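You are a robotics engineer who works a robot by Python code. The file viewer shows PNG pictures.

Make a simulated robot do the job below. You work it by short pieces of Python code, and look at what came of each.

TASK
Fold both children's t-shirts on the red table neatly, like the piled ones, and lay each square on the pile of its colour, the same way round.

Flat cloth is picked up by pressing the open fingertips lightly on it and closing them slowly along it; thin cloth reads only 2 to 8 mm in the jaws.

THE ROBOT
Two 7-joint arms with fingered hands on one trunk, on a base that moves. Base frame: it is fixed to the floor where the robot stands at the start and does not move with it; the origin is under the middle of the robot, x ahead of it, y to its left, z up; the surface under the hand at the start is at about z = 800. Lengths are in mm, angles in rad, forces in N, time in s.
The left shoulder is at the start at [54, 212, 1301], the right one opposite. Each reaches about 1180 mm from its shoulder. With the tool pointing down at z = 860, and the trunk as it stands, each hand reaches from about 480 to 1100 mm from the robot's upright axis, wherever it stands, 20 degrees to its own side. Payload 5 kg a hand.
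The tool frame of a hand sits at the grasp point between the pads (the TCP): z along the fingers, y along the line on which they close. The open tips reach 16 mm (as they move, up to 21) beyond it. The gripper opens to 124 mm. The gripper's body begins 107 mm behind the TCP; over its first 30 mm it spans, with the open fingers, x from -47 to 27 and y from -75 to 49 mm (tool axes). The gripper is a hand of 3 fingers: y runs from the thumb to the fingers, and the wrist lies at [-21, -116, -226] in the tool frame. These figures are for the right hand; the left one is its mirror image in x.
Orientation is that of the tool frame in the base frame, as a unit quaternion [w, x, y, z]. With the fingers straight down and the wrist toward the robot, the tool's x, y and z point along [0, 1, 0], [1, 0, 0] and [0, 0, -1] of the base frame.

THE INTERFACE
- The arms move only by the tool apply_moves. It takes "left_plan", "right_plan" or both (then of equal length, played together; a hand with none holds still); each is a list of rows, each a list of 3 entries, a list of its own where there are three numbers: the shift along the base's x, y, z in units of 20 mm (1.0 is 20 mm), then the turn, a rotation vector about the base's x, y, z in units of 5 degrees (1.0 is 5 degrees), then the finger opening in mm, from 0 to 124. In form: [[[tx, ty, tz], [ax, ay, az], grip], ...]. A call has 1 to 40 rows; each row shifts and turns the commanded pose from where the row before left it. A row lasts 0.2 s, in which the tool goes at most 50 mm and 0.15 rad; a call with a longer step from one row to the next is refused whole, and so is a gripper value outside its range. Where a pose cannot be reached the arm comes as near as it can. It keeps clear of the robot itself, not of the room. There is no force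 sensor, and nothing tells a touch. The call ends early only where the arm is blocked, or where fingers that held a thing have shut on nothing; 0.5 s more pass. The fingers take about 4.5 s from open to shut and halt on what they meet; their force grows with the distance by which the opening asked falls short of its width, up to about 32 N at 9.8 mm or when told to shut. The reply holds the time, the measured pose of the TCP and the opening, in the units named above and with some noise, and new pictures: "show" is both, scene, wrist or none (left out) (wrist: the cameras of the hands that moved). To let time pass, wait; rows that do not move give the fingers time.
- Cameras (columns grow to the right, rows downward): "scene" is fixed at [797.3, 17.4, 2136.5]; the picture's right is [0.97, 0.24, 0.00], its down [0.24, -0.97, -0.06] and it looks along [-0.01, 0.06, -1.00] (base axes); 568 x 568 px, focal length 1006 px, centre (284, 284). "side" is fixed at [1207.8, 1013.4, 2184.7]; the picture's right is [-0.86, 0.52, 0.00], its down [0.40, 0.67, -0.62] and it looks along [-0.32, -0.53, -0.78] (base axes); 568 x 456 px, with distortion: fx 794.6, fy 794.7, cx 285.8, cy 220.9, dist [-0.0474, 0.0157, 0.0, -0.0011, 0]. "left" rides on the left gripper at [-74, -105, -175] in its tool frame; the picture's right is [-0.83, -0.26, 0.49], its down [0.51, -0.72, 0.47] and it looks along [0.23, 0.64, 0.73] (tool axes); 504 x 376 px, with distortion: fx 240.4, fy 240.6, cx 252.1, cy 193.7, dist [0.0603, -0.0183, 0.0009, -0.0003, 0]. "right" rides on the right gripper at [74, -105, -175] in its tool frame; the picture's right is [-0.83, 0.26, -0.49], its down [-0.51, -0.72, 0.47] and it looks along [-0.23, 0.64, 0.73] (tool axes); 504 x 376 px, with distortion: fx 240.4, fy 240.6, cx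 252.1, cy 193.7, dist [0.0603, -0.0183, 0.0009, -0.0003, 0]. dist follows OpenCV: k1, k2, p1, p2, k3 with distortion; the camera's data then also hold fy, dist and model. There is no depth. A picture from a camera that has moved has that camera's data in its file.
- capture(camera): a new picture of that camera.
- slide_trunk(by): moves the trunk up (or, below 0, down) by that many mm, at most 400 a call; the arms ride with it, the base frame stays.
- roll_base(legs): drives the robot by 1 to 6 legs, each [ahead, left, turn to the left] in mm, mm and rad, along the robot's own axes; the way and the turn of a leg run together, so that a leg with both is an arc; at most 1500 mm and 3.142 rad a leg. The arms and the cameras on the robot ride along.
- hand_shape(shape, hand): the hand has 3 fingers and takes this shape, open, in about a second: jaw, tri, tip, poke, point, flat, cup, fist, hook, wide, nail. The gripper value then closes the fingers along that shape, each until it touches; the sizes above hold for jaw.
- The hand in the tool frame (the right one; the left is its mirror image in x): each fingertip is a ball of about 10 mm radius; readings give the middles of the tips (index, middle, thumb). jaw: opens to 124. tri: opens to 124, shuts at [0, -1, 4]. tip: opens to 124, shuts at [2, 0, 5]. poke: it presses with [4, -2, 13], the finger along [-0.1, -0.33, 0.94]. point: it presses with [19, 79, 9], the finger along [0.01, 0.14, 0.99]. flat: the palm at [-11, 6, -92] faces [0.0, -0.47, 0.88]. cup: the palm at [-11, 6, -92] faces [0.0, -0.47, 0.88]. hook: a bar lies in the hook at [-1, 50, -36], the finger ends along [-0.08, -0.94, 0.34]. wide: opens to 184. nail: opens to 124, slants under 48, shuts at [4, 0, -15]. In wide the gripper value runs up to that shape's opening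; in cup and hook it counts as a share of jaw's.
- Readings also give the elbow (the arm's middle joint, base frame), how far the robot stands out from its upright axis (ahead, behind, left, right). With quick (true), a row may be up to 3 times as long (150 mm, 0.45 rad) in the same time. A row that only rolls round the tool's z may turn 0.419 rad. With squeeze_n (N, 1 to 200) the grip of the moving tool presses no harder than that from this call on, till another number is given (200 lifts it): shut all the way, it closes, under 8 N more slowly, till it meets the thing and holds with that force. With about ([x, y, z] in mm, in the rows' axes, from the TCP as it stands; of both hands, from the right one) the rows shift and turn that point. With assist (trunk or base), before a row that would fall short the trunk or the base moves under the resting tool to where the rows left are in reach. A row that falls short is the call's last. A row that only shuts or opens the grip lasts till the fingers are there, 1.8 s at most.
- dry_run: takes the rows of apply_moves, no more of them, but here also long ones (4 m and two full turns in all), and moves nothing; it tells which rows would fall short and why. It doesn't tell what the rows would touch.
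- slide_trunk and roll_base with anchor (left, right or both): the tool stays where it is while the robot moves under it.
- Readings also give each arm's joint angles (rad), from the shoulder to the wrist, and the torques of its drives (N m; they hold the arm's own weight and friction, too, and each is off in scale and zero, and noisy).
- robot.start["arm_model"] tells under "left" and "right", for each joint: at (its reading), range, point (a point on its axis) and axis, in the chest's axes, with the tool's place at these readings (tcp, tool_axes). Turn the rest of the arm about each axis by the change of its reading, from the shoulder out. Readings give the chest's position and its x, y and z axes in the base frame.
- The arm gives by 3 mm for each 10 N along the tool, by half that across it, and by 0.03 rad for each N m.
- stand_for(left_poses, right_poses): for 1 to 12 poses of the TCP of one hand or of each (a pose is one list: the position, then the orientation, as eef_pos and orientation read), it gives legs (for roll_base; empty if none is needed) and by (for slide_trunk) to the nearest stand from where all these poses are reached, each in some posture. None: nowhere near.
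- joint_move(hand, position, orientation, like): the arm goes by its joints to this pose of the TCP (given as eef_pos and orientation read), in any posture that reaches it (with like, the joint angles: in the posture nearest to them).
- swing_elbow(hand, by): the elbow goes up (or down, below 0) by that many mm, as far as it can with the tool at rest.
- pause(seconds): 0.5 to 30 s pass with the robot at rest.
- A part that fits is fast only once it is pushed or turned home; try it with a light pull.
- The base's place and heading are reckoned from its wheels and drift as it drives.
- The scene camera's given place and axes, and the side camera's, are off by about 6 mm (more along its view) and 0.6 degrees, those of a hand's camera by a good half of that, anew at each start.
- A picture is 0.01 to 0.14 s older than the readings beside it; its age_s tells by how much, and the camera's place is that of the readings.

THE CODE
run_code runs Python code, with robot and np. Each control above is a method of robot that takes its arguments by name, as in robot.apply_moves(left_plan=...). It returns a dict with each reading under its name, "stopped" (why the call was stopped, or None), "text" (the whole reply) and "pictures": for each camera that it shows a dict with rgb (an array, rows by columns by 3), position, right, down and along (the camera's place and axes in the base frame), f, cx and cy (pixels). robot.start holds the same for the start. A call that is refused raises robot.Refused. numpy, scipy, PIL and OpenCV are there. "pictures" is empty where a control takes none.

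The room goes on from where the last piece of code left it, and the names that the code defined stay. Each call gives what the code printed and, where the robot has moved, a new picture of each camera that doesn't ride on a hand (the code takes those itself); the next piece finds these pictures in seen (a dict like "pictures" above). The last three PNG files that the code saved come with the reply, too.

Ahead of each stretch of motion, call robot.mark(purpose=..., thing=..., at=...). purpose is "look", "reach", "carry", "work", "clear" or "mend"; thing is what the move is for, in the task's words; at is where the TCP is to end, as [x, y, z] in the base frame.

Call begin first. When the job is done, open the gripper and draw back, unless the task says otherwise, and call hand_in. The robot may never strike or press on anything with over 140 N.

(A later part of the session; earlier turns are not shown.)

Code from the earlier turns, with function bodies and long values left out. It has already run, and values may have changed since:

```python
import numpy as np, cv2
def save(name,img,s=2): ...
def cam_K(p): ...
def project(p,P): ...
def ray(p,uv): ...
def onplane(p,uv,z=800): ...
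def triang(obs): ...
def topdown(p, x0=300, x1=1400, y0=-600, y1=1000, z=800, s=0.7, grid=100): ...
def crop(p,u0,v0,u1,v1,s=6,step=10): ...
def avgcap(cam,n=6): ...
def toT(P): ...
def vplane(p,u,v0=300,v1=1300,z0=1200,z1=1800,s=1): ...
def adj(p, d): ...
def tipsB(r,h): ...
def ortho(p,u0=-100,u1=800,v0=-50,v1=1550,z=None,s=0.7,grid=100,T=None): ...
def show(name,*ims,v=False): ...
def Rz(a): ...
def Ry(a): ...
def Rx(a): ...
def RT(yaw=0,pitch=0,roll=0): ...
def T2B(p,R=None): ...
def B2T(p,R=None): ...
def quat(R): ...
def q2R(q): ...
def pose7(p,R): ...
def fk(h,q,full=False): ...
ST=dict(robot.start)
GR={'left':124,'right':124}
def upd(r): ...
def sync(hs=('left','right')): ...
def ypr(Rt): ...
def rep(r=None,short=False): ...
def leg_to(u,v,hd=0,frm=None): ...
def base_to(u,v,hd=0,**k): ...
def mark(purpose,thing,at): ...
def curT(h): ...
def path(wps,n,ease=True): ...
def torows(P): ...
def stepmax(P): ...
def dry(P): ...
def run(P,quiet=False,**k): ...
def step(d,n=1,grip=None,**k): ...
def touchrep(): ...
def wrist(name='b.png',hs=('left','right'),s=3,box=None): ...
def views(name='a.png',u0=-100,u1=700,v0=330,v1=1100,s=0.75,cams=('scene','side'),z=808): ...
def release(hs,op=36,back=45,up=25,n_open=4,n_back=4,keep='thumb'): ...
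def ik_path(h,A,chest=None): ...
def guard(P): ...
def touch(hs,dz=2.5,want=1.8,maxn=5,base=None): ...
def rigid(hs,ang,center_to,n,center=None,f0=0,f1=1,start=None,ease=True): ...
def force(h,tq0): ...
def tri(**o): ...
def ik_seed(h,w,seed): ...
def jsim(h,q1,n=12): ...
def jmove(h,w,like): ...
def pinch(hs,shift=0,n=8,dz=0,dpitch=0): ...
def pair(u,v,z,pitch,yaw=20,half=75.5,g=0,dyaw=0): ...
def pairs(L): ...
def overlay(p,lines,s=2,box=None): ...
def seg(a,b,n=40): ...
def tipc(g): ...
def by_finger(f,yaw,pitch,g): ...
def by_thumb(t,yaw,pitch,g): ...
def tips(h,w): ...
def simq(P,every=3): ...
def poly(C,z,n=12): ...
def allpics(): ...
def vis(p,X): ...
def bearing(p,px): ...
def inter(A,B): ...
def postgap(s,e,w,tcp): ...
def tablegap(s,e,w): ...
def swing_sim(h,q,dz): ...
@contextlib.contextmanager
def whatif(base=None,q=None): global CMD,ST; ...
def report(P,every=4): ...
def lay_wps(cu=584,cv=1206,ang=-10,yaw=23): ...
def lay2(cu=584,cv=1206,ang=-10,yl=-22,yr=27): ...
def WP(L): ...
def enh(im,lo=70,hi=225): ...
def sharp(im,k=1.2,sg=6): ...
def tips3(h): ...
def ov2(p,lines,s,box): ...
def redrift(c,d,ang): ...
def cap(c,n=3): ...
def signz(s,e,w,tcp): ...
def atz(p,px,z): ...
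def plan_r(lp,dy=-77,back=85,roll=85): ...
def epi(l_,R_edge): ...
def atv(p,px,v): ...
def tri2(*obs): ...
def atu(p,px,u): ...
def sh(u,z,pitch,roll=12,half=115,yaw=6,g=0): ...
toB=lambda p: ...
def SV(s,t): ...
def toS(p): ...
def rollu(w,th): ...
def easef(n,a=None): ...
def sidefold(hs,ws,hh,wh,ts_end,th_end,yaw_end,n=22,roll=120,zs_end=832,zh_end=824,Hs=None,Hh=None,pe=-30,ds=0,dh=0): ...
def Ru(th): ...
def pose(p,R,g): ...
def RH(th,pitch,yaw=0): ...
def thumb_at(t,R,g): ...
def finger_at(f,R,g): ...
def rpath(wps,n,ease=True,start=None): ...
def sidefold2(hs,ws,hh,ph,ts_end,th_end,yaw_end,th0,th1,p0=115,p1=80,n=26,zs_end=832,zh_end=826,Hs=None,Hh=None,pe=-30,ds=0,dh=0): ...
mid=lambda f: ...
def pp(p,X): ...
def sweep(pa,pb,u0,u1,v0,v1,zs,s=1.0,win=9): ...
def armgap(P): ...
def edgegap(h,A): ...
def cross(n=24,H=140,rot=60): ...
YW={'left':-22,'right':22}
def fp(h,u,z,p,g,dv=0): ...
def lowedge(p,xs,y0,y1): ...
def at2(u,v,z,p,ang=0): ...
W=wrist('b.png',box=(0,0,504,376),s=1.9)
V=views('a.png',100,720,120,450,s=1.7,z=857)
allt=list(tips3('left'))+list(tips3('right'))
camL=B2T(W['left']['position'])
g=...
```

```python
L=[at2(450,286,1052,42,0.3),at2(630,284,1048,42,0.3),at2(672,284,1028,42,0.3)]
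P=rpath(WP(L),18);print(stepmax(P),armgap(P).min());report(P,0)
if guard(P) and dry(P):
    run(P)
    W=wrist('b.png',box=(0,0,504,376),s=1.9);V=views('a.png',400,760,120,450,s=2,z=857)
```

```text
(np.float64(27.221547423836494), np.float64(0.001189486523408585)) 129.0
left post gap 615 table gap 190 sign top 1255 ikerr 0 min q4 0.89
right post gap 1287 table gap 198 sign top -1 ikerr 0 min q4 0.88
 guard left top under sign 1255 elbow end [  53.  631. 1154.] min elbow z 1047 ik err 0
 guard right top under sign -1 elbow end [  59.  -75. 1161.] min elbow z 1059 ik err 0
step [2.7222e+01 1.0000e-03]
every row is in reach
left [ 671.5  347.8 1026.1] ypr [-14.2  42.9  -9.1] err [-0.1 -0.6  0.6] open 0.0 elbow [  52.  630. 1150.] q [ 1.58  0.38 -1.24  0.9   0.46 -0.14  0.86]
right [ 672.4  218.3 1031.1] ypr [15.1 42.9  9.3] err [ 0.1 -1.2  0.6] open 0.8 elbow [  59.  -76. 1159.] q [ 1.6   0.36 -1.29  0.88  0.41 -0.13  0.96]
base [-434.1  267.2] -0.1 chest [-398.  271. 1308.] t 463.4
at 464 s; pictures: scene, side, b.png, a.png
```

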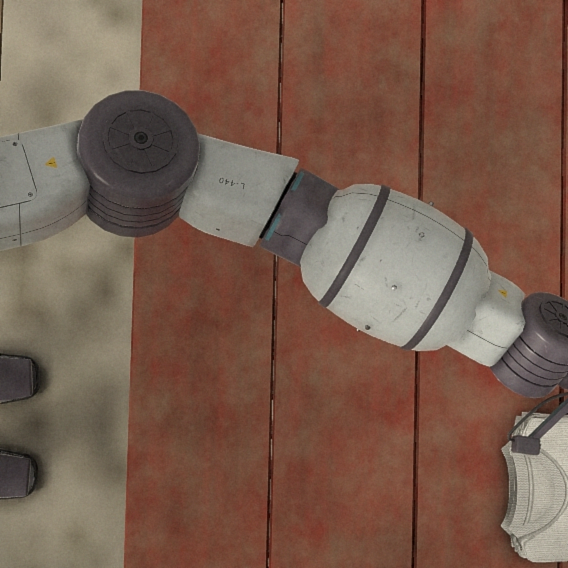

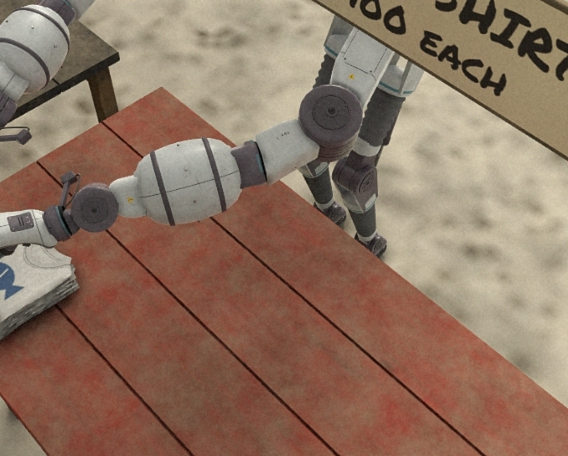

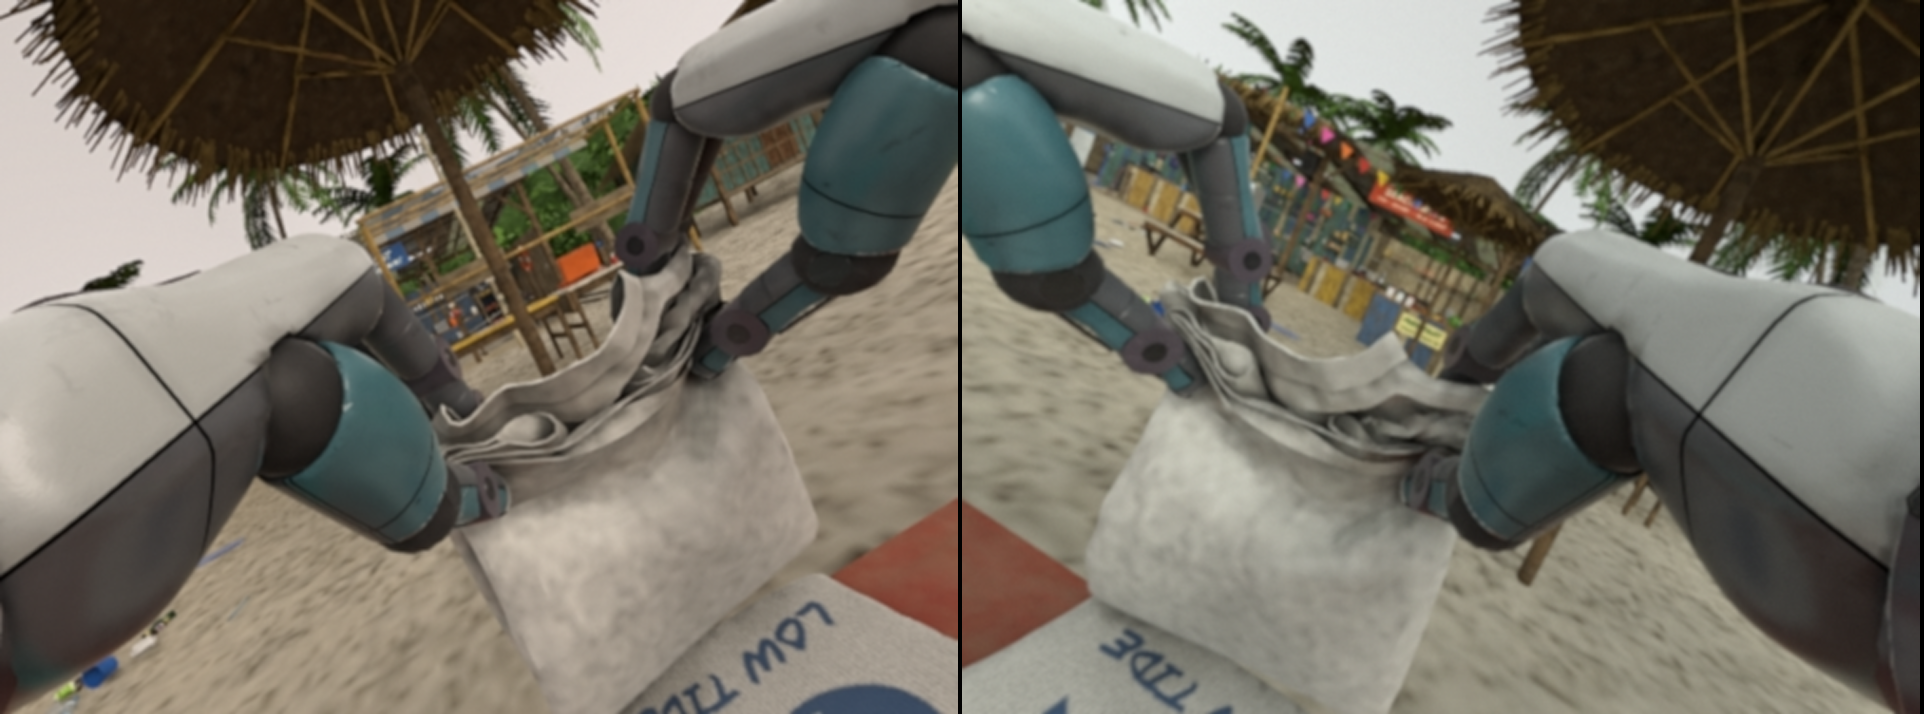

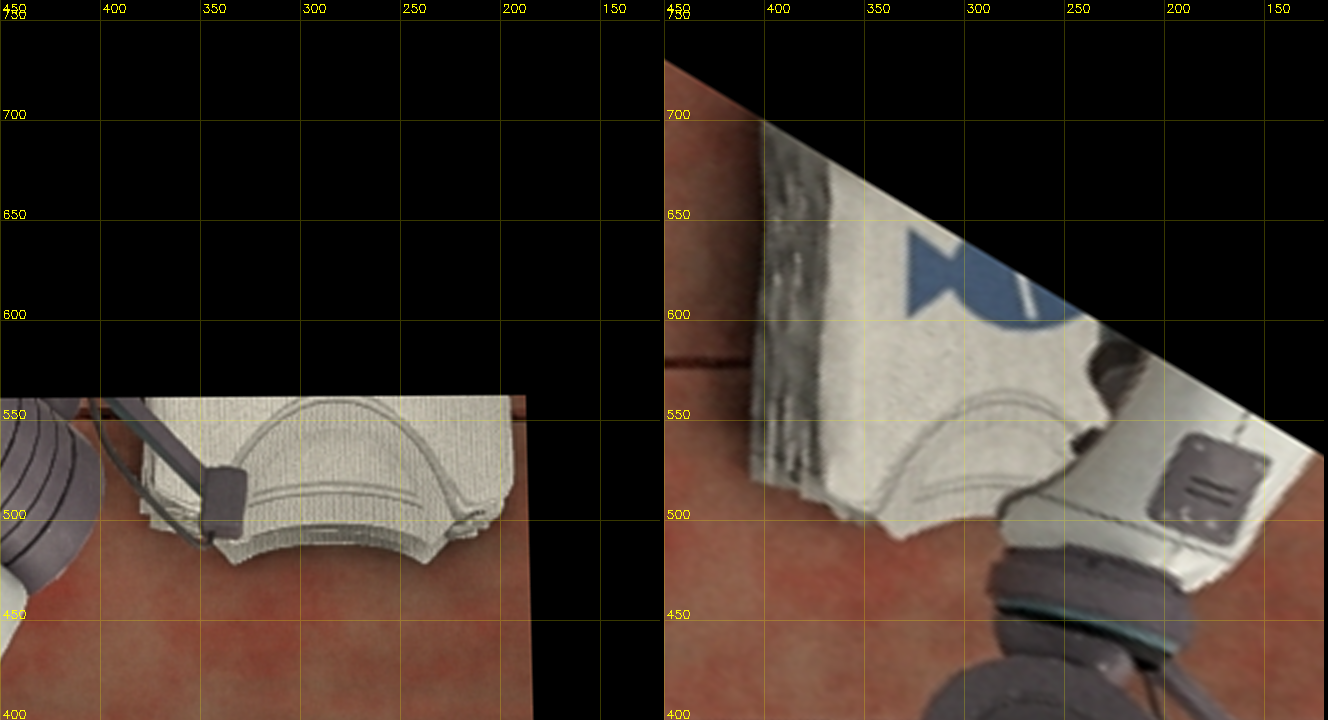

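```python
W={h:cap(h,5) for h in('left','right')}
def onz(p,px,z): return np.round(B2T(onplane(p,px,z)[0]),1)
print('pile far right',[onz(W['left'],(432,302),z) for z in(852,857)],'pile right edge',onz(W['left'],(503,335),857))
print('pile far left',[onz(W['right'],(68,314),z) for z in(852,857)],'pile left edge',onz(W['right'],(2,350),857))
print('packet left',tri(left=(297,378),right=(68,306)),'right',tri(left=(429,282),right=(225,372)))
show('a.png',*[ortho(W[h],600,800,150,420,z=856,s=3.2,grid=50) for h in W])
```

```text
pile far right [array([700.7, 190.8, 852. ]), array([695.7, 194.3, 857. ])] pile right edge [633.7 189.2 857. ]
pile far left [array([697.1, 369.9, 852. ]), array([692.3, 366.6, 857. ])] pile left edge [633.3 367.9 857. ]
packet left (array([684.2, 363.8, 876. ]), array([1.9, 1.9])) right (array([701.5, 186.6, 882.8]), array([6.6, 6.6]))
at 464 s; pictures: a.png
```

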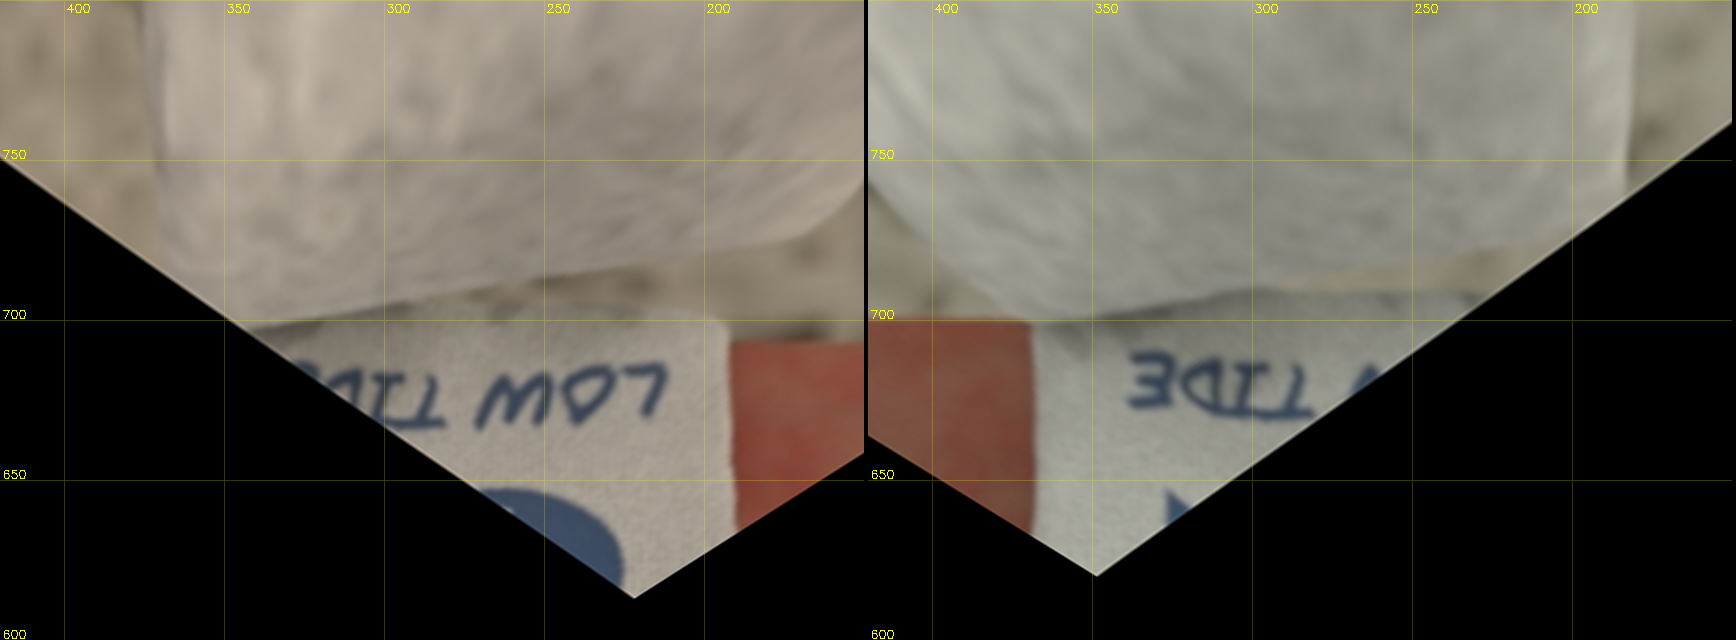

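```python
def at3(u,v,z,p,ang=1.2):
    l,r=at2(u,v,z,p,ang);l[2]=z;r[2]=z;return l,r
L=[at3(665,288,1014,42),at3(645,288,998,43),at3(612,288,975,46),at3(578,287,942,49),at3(558,286,908,52),at3(551,286,885,53)]
P=rpath(WP(L),18);print(stepmax(P),armgap(P).min());report(P,0)
if guard(P) and dry(P):
    run(P);touchrep()
    W=wrist('b.png',box=(0,0,504,376),s=1.9);V=views('a.png',400,760,120,450,s=2.4,z=875)
```

```text
(np.float64(12.943779194187016), np.float64(0.016671301714672373)) 129.0
left post gap 794 table gap 42 sign top 1252 ikerr 0 min q4 0.90
right post gap 1384 table gap 44 sign top -1 ikerr 0 min q4 0.88
 guard left top under sign 1252 elbow end [-93. 610. 937.] min elbow z 937 ik err 0
 guard right top under sign -1 elbow end [-81. -59. 944.] min elbow z 944 ik err 0
step [12.944  0.017]
every row is in reach
left [548.6 348.1 886.1] ypr [-17.4  53.8  -4.2] err [-1.  -2.3  1.1] open 0.0 elbow [-93. 609. 937.] q [ 0.97  0.31 -0.57  1.21 -0.15 -0.04  0.74]
right [551.8 220.3 886.1] ypr [19.3 53.5  4.8] err [-0.5 -1.3  1.1] open 0.8 elbow [-81. -61. 945.] q [ 1.    0.3  -0.62  1.18 -0.2  -0.02  0.82]
base [-434.1  267.2] -0.1 chest [-399.  271. 1308.] t 468.3
l cmd z 885.0 err [-1.  -2.3  1.1] op 0.0 tips [[-5.6, 10.1, 6.2], [16.2, 8.9, 6.2], [-0.2, -13.6, 4.1]] tq [29.9  5.2 11.6 13.8  0.   1.3  0.2]
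r cmd z 885.0 err [-0.5 -1.3  1.1] op 0.8 tips [[12.0, 10.9, 5.7], [-16.5, 7.6, 4.0], [2.3, -12.6, 2.7]] tq [42.6  6.6  9.4 19.  -0.1  0.5  0. ]
at 469 s; pictures: scene, side, b.png, a.png
```

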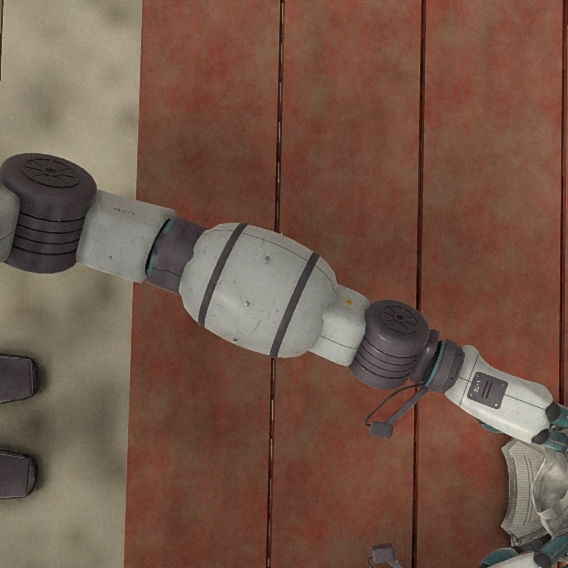

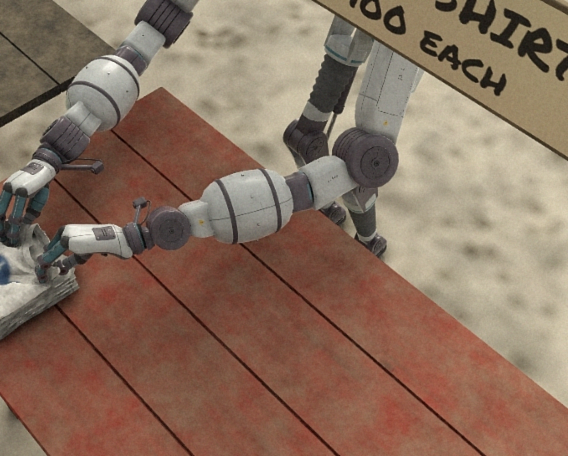

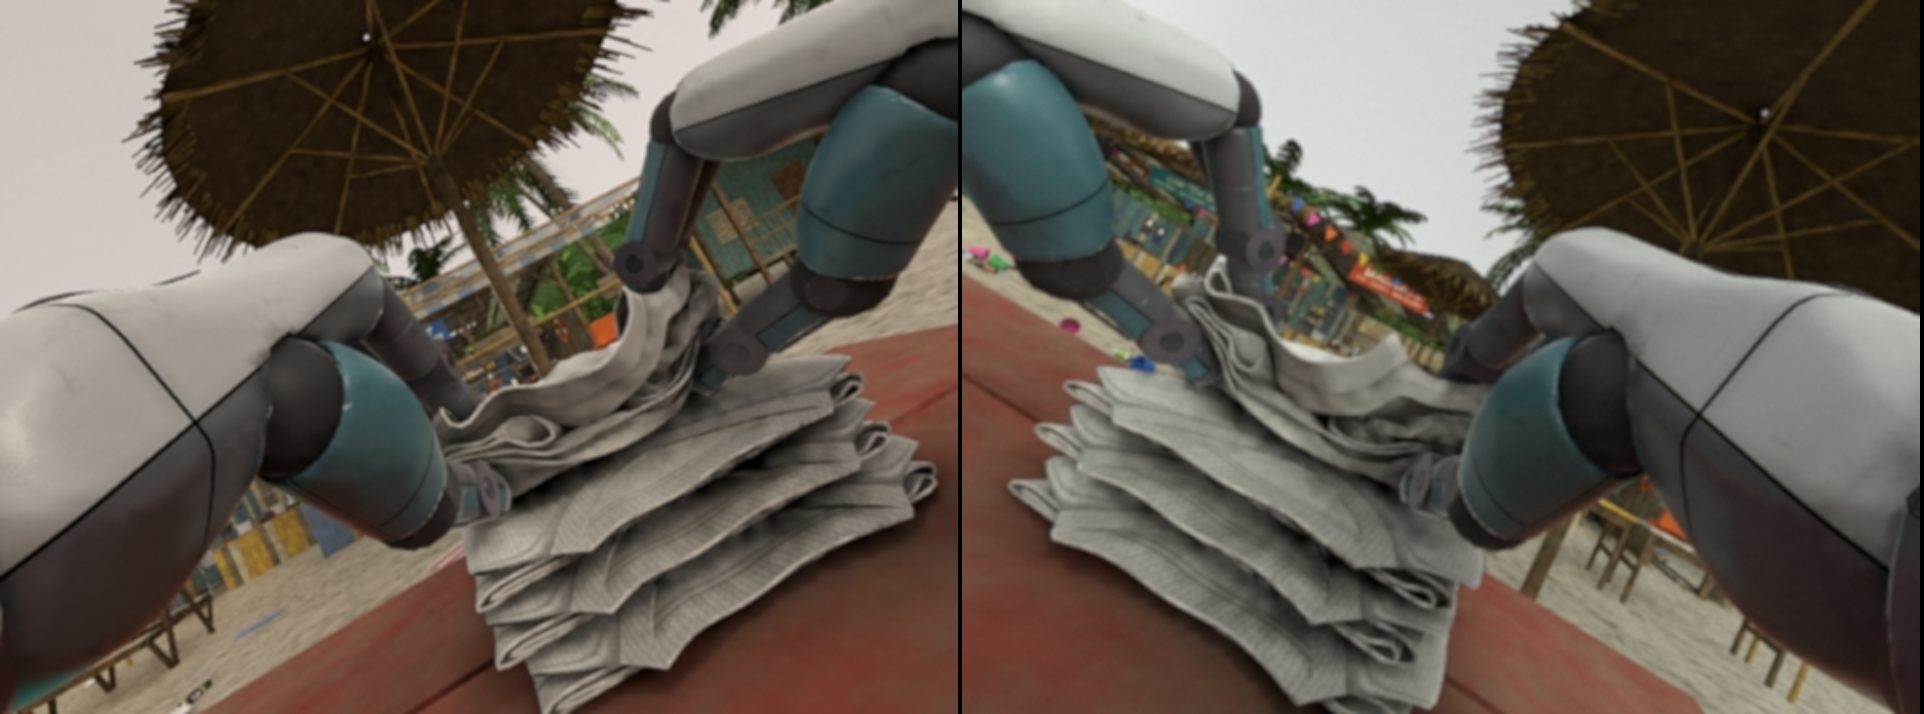

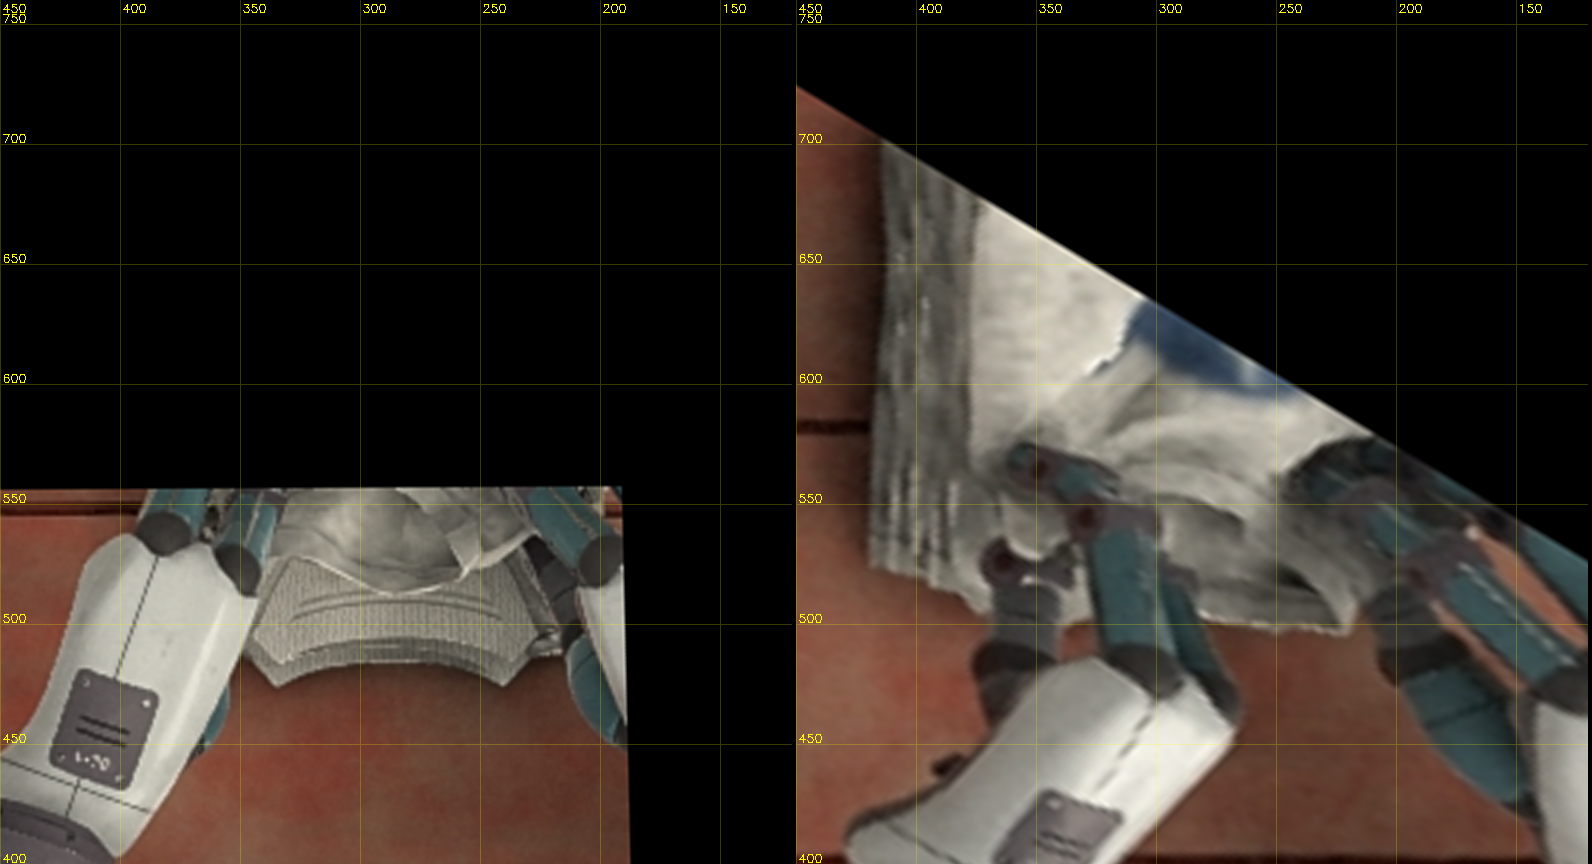

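```python
P=rpath(WP([at3(544,284.5,882,54)]),3)
for h,sg in(('left',1),('right',-1)):
    c=P[h][-1];R=RT(*c[3:6]);t0=tips(h,c)[2]
    B=[thumb_at(t0+np.array([x,sg*y,z]),Ry(-p)@R,g) for x,y,z,g,p in [(0,0,0,8,0),(0,0,0,15,1),(0,0,0,21,2),(-1,0,0,27,3),(-4,1,0,33,4),(-10,3,0,39,4),(-19,6,0,44,4),(-30,10,1,48,3),(-43,14,2,50,1),(-56,18,5,50,-2),(-66,21,12,50,-6),(-72,23,24,50,-10),(-74,24,34,50,-13)]]
    P[h]=np.vstack([P[h],B])
print(stepmax(P),armgap(P).min());report(P,0)
if guard(P) and dry(P):
    run({h:P[h][:3] for h in P},quiet=True)
    mark('clear','folded white t-shirt',P['left'][-1][:3])
    run({h:P[h][3:] for h in P})
    W=wrist('b.png',box=(0,0,504,376),s=1.9);V=views('a.png',400,760,120,450,s=2.4,z=880)
```

```text
(np.float64(12.23008704196673), np.float64(0.06981317007977333)) 124.0
left post gap 730 table gap 31 sign top 1074 ikerr 0 min q4 1.21
right post gap 1377 table gap 34 sign top -1 ikerr 0 min q4 1.18
 guard left top under sign 1074 elbow end [-98. 714. 989.] min elbow z 918 ik err 0
 guard right top under sign -1 elbow end [ -81. -170. 1004.] min elbow z 924 ik err 0
step [12.23  0.07]
every row is in reach
left [489.8 367.  931.4] ypr [-13.9  41.7  -8.7] err [ 0.6 -1.5 -0.3] open 49.0 elbow [-94. 717. 995.] q [ 1.06  0.57 -0.82  1.53  0.11 -0.4   0.87]
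right [492.  200.6 930.9] ypr [15.3 41.9  9.8] err [ 0.3 -0.4 -0.8] open 51.8 elbow [ -80. -170. 1004.] q [ 1.1   0.56 -0.88  1.5   0.1  -0.37  0.92]
base [-434.1  267.2] -0.1 chest [-398.  271. 1308.] t 475.1
at 475 s; pictures: scene, side, b.png, a.png
```

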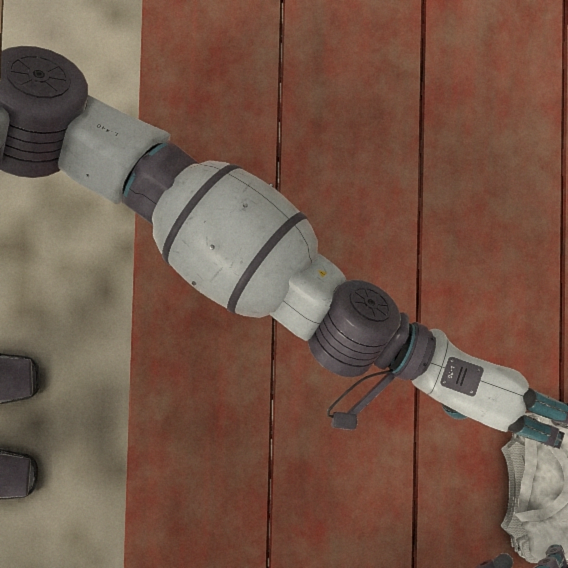

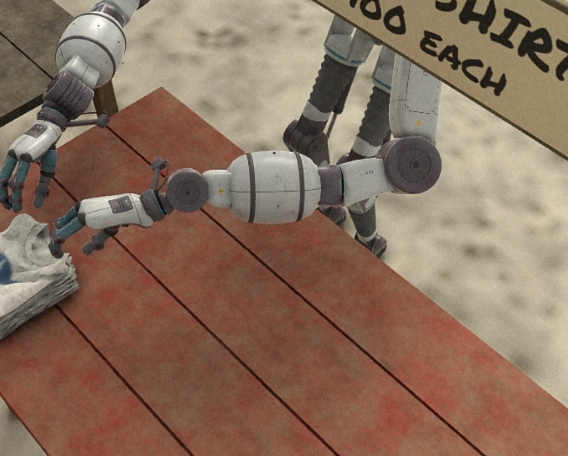

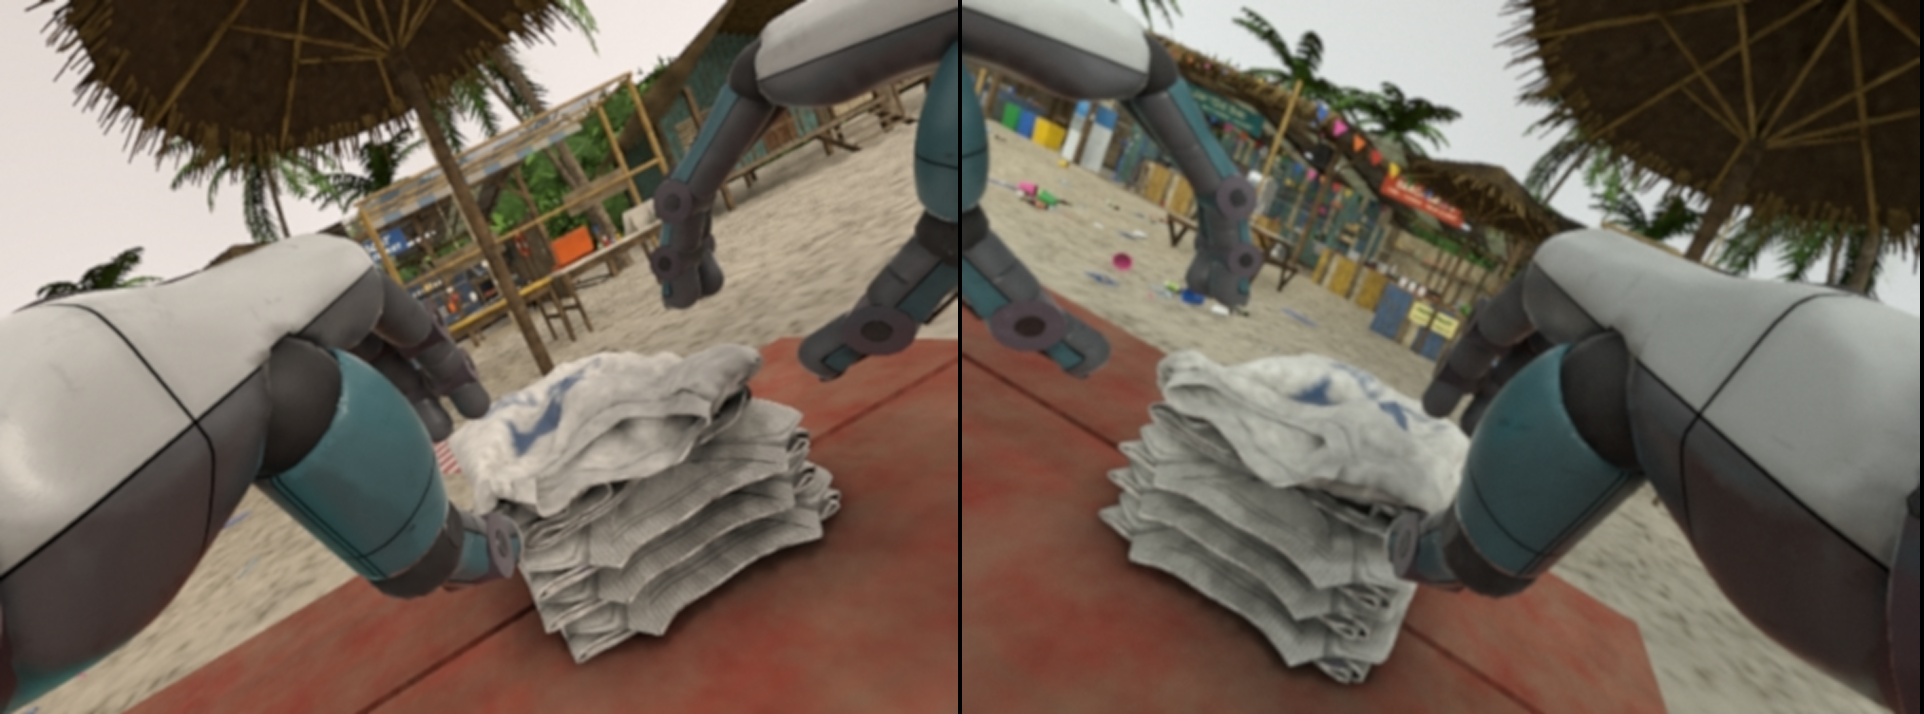

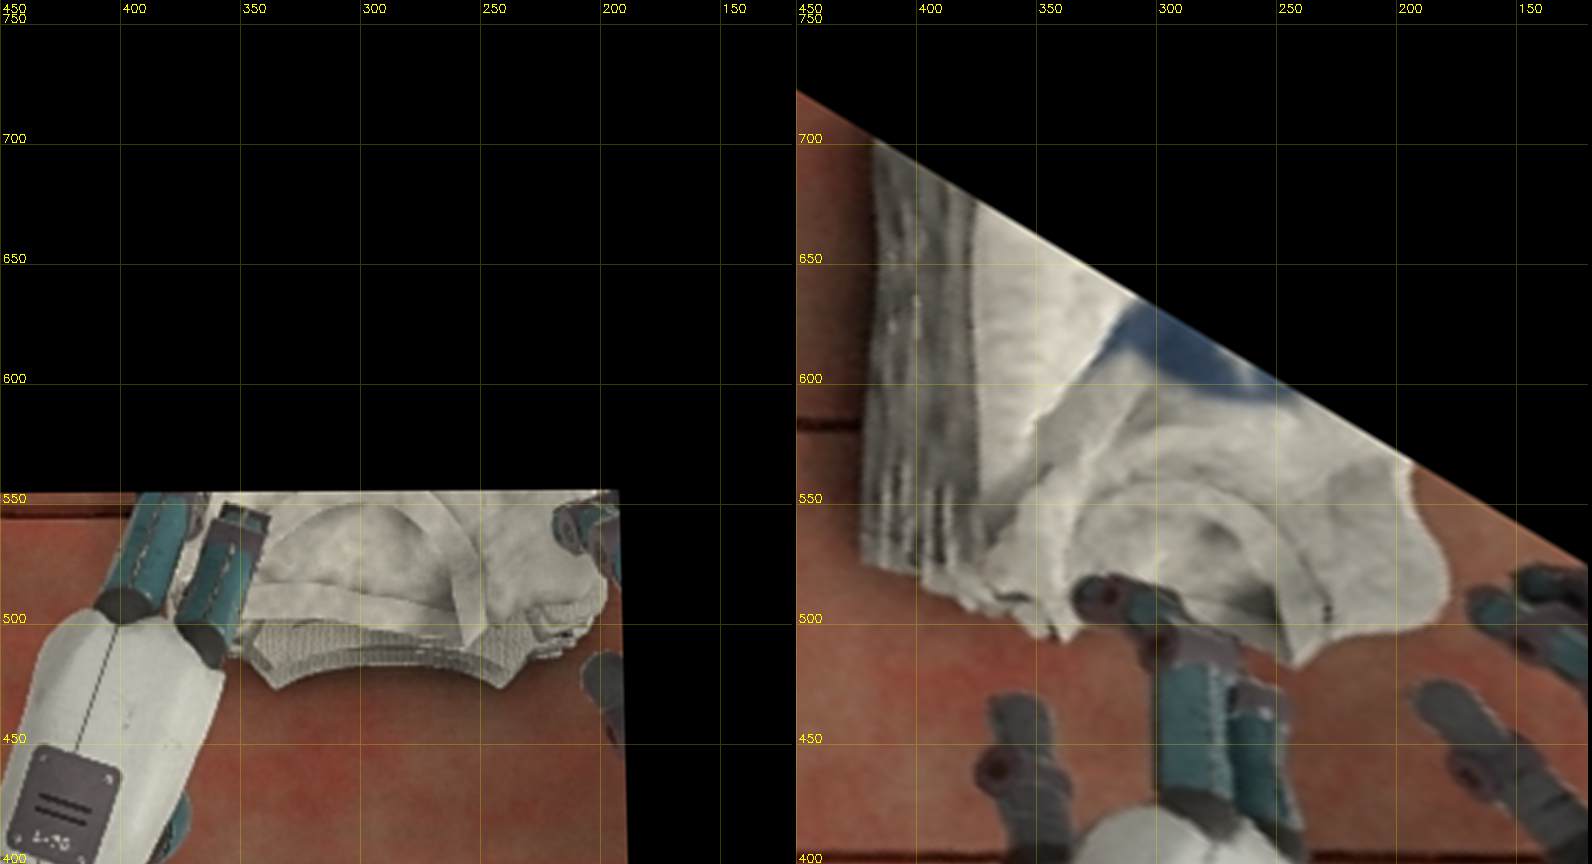

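```python
W={h:cap(h,8) for h in('left','right')};V={'scene':cap('scene',8),'side':cap('side',8)}
show('a.png',crop(enh(sharp(W['left']['rgb'],0.6),20,240),225,165,450,355,s=4.2,step=10),crop(enh(sharp(W['right']['rgb'],0.6),20,245),60,165,280,365,s=4.2,step=10))
show('b.png',crop(enh(sharp(V['side']['rgb'],0.6),20,240),0,200,100,345,s=6),crop(enh(sharp(V['scene']['rgb'],0.6),20,240),480,390,568,568,s=5))
zs2=np.arange(855,935,1.5)
Z,Cf=sweep(W['left'],W['right'],480,720,180,390,zs2,win=7)
print('     ',*['%3d'%v for v in range(370,189,-12)])
for u in range(700,489,-12):
    print('%4d '%u,*[('%3d'%(Z[720-u,390-v]-857) if Cf[720-u,390-v]>0.6 else '  .') for v in range(370,189,-12)])
```

```text
370 358 346 334 322 310 298 286 274 262 250 238 226 214 202 190
 700    .  43  43   7   .   .  34   .   .   .   .   .   .  35  34  34
 688    .  44  44   7   .   .   .   .   .   .   .   .   .   .  34  34
 676    .  46  44   7   2  23   .  43   .   .   .  50   .   .  34  34
 664   41  43  44   2   2  22   .   .   .   .  50   .  -2   .  34  35
 652   59  59   .   .  22  22  37   .   .   .   .   .   .   .  32  32
 640   59  59   .   .  23  23   .   .   .   .   .   .  52   .   .  31
 628    .   .   .  38   .   .   .   .   .   .   .   .  52  62   .   .
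 616    .   .   .  32   .   .   .   .   .   .   .   .  52   .   .   .
 604    .   .  61  29  29  67   .   .   .   .   .   .   .  71  31  31
 592    .   .   .  73   .   .   .  44   .   .   .  40   .   .   .   .
 580   38   .   .   .   .  43  43  44   .   .   .   .   .   .   .   .
 568   38   .   .   .   .  43  43  43   .  68  68   .   .   .  70   .
 556    .   .   .   .   .  43   .   .   .  68  68   .   .   .   .   .
 544   28   .   .   .   .   .   .   .   .   .   .   .   .   .   .   .
 532    .  28   .  59  71   .   .   .   .   .   .   .   .   .   .   .
 520    .   .   .   .   .  17  17   .   .   .   .   .   .   .   .   .
 508    .   .   .   .   .  17  17   .   .   .   .   .   .   .   .   .
 496    .   .   .   .   .   .   .   .   .   .   .   .   .   .   .   .
at 475 s; pictures: a.png, b.png
```

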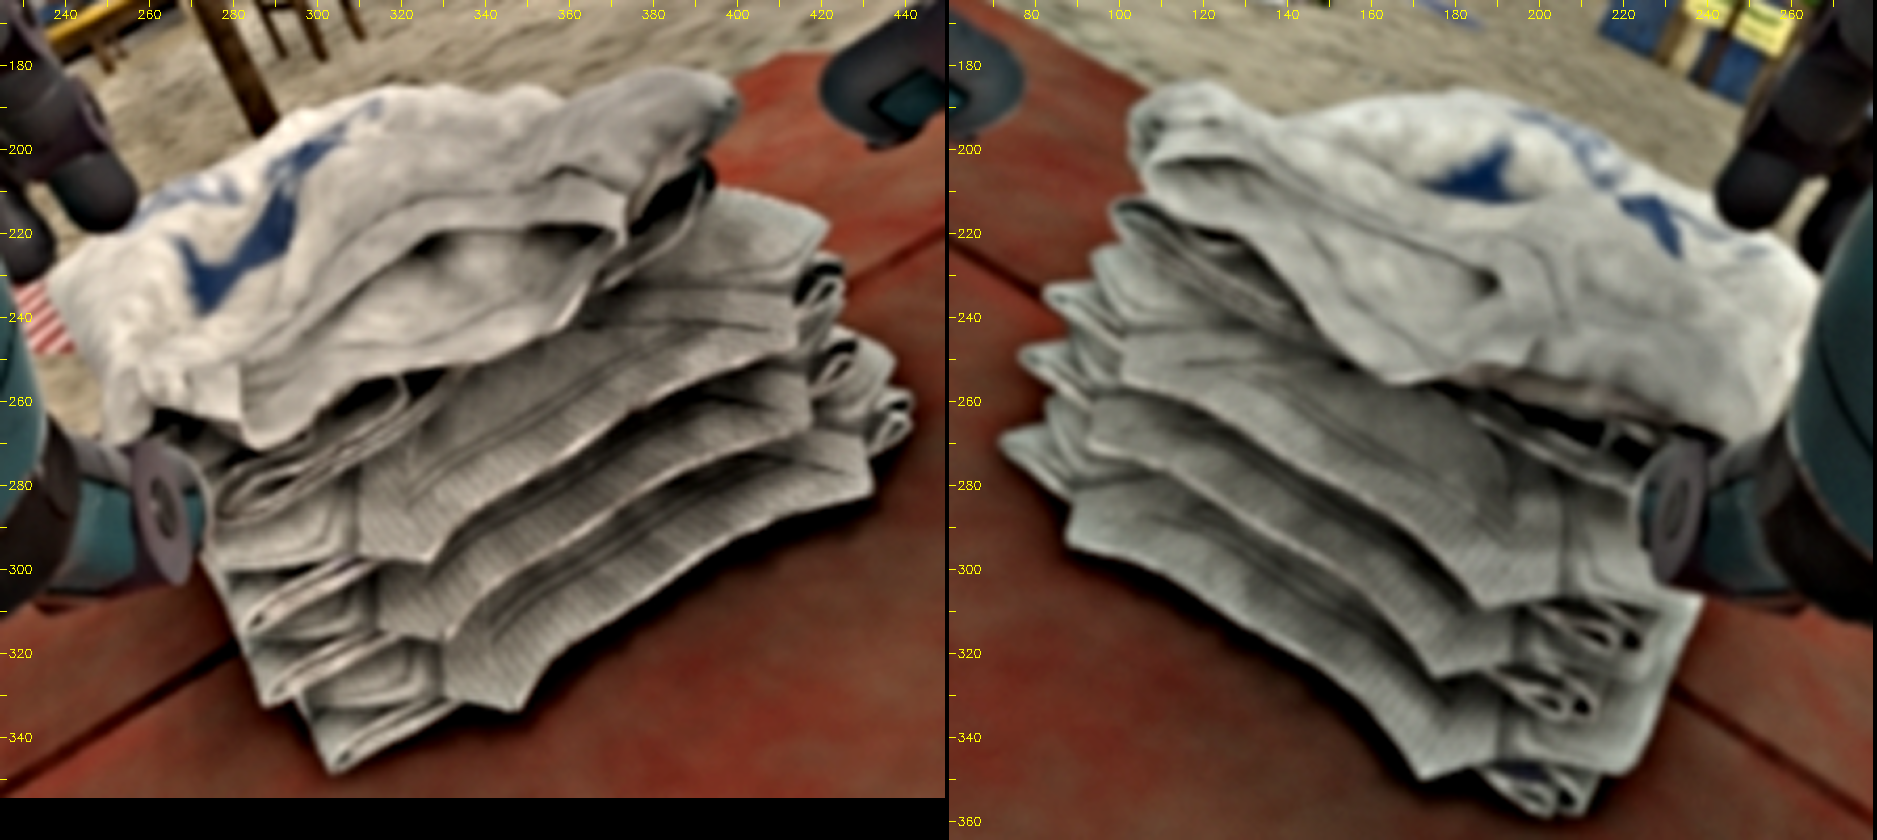

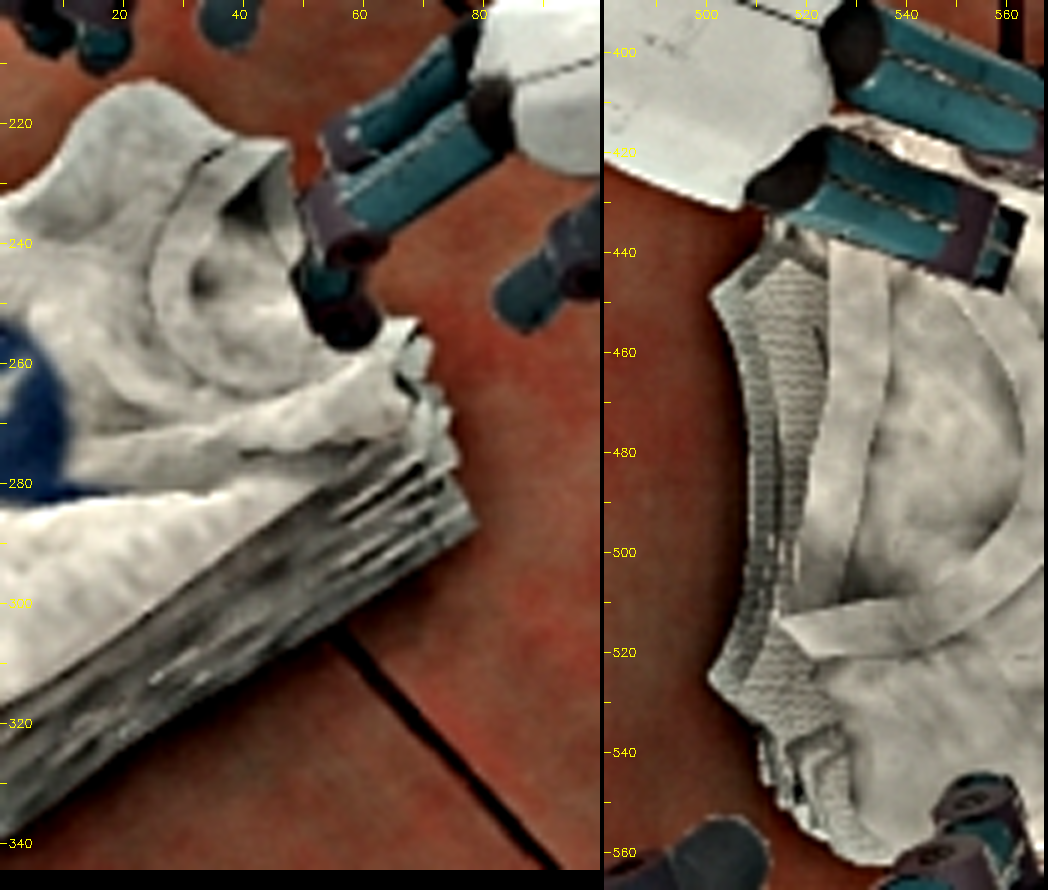

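```python
for n,a,b in [('tail near',(272,239),(175,210)),('tail far',(266,220),(193,198)),('E',(257,217),(195,191)),('nose',(306,195),(234,226)),('L',(314,188),(254,225)),('collar L',(286,271),(104,212)),('collar R',(358,243),(166,256)),('far left',(236,231),(150,191))]:
    print(n,tri(left=a,right=b))
# visual hull of the top from both silhouettes
def topline(p,xs,pts): return np.interp(xs,*zip(*pts))
SL=[(236,230),(255,214),(280,200),(298,190),(322,185),(345,185),(360,187),(375,182),(390,182),(400,188)]
SR=[(103,195),(110,186),(122,184),(140,194),(160,188),(182,186),(200,190),(220,199),(240,213),(258,221),(267,232)]
print('     ',*['%3d'%v for v in range(370,189,-20)])
for u in range(700,499,-20):
    row=[]
    for v in range(370,189,-20):
        z=857
        while z<950:
            a=pp(W['left'],(u,v,z));b=pp(W['right'],(u,v,z))
            if a[1]<topline(0,a[0],SL) or b[1]<topline(0,b[0],SR): break
            z+=1
        row.append('%3d'%(z-857))
    print('%4d '%u,*row)
```

```text
tail near (array([610.4, 333.2, 879.6]), array([1.9, 1.9]))
tail far (array([635.7, 325.5, 901.2]), array([2.1, 2.1]))
E (array([652.6, 333.9, 908.1]), array([2.4, 2.4]))
nose (array([643.2, 248.9, 897.3]), array([4.2, 4.2]))
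L (array([667.2, 223.9, 901.3]), array([1.9, 1.9]))
collar L (array([494.5, 348. , 886.7]), array([0.4, 0.4]))
collar R (array([497.7, 272. , 875.2]), array([2.4, 2.4]))
far left (array([594.1, 371.1, 905.8]), array([10.9, 10.9]))
      370 350 330 310 290 270 250 230 210 190
 700   35  40  44  44  45  45  45  43  37  30
 680   40  45  49  49  49  50  50  45  39  31
 660   44  50  53  54  54  54  54  48  42  32
 640   43  55  58  58  59  59  56  51  43  32
 620   43  55  63  63  63  63  59  53  43  32
 600   40  54  65  68  68  68  62  55  44  31
 580   36  54  66  72  72  70  65  55  44  35
 560   40  50  65  76  77  73  67  56  43  40
 540   48  48  65  77  82  76  67  56  48  40
 520   49  55  61  76  84  79  68  57  51  34
 500   38  60  63  75  87  79  68  62  48  35
at 475 s; pictures: none, as the robot has not moved
```

```python
mark('work','folded white t-shirt',[580,283,800])
for h in('left','right'):
    r=robot.hand_shape(shape='flat',hand=h);upd(r)
sync();rep(short=True);print(r['text'][-900:])
nrm=np.array([0,-0.47,0.88]);nrm/=np.linalg.norm(nrm)
for h in YW: print(h,ST[h+'_fingertips'],[round(float((np.array(t)-[0,6,-92])@nrm),1) for t in ST[h+'_fingertips']],GR[h])
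W=wrist('b.png',box=(0,0,504,376),s=1.9)
```

```text
left [489.8 366.9 931.4] ypr [-13.9  41.7  -8.7] err [0. 0. 0.] open 119.0 
right [492.1 200.7 931.3] ypr [15.1 41.9  9.9] err [0. 0. 0.] open 119.0 
ngertips: [[-15.5, 119.5, -29.9], [14.8, 131.5, -24.4], [-51.0, 69.5, -56.2]]
left_joint angles: [1.059, 0.565, -0.815, 1.527, 0.112, -0.403, 0.866]
left_joint torques: [30.84, 10.07, 19.08, 11.77, -0.36, 2.18, 0.24]
left_elbow: [445.9, 200.2, 995.2]
right_eef_pos: [1125.1, -186.8, 931.3]
right_orientation: [0.118, 0.461, 0.809, 0.346]
right_opening: 119.0
right_shape: flat
right_fingertips: [[16.7, 115.9, -26.6], [-15.3, 126.9, -19.6], [58.1, 65.8, -56.8]]
right_joint angles: [1.103, 0.555, -0.883, 1.501, 0.098, -0.372, 0.923]
right_joint torques: [43.53, 11.13, 16.87, 16.39, -0.48, 1.14, 0.22]
right_elbow: [640.1, -666.1, 1004.0]
trunk travel left (down, up): [-489.0, 74.0]
robot x, y, heading: [204.7, -309.8, 0.203]
stands out: [1020.0, 260.0, 540.0, 540.0]
chest position: [239.1, -299.1, 1308.1]
chest axes: [[0.9138, 0.1889, -0.3596], [-0.2024, 0.9793, 0.0], [0.3522, 0.0728, 0.9331]]
left [[-15.5, 119.5, -29.9], [14.8, 131.5, -24.4], [-51.0, 69.5, -56.2]] [1.3, 0.5, 1.7] 50.0
right [[16.7, 115.9, -26.6], [-15.3, 126.9, -19.6], [58.1, 65.8, -56.8]] [5.9, 6.9, 2.9] 50.0
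at 477 s; pictures: scene, side, b.png
```

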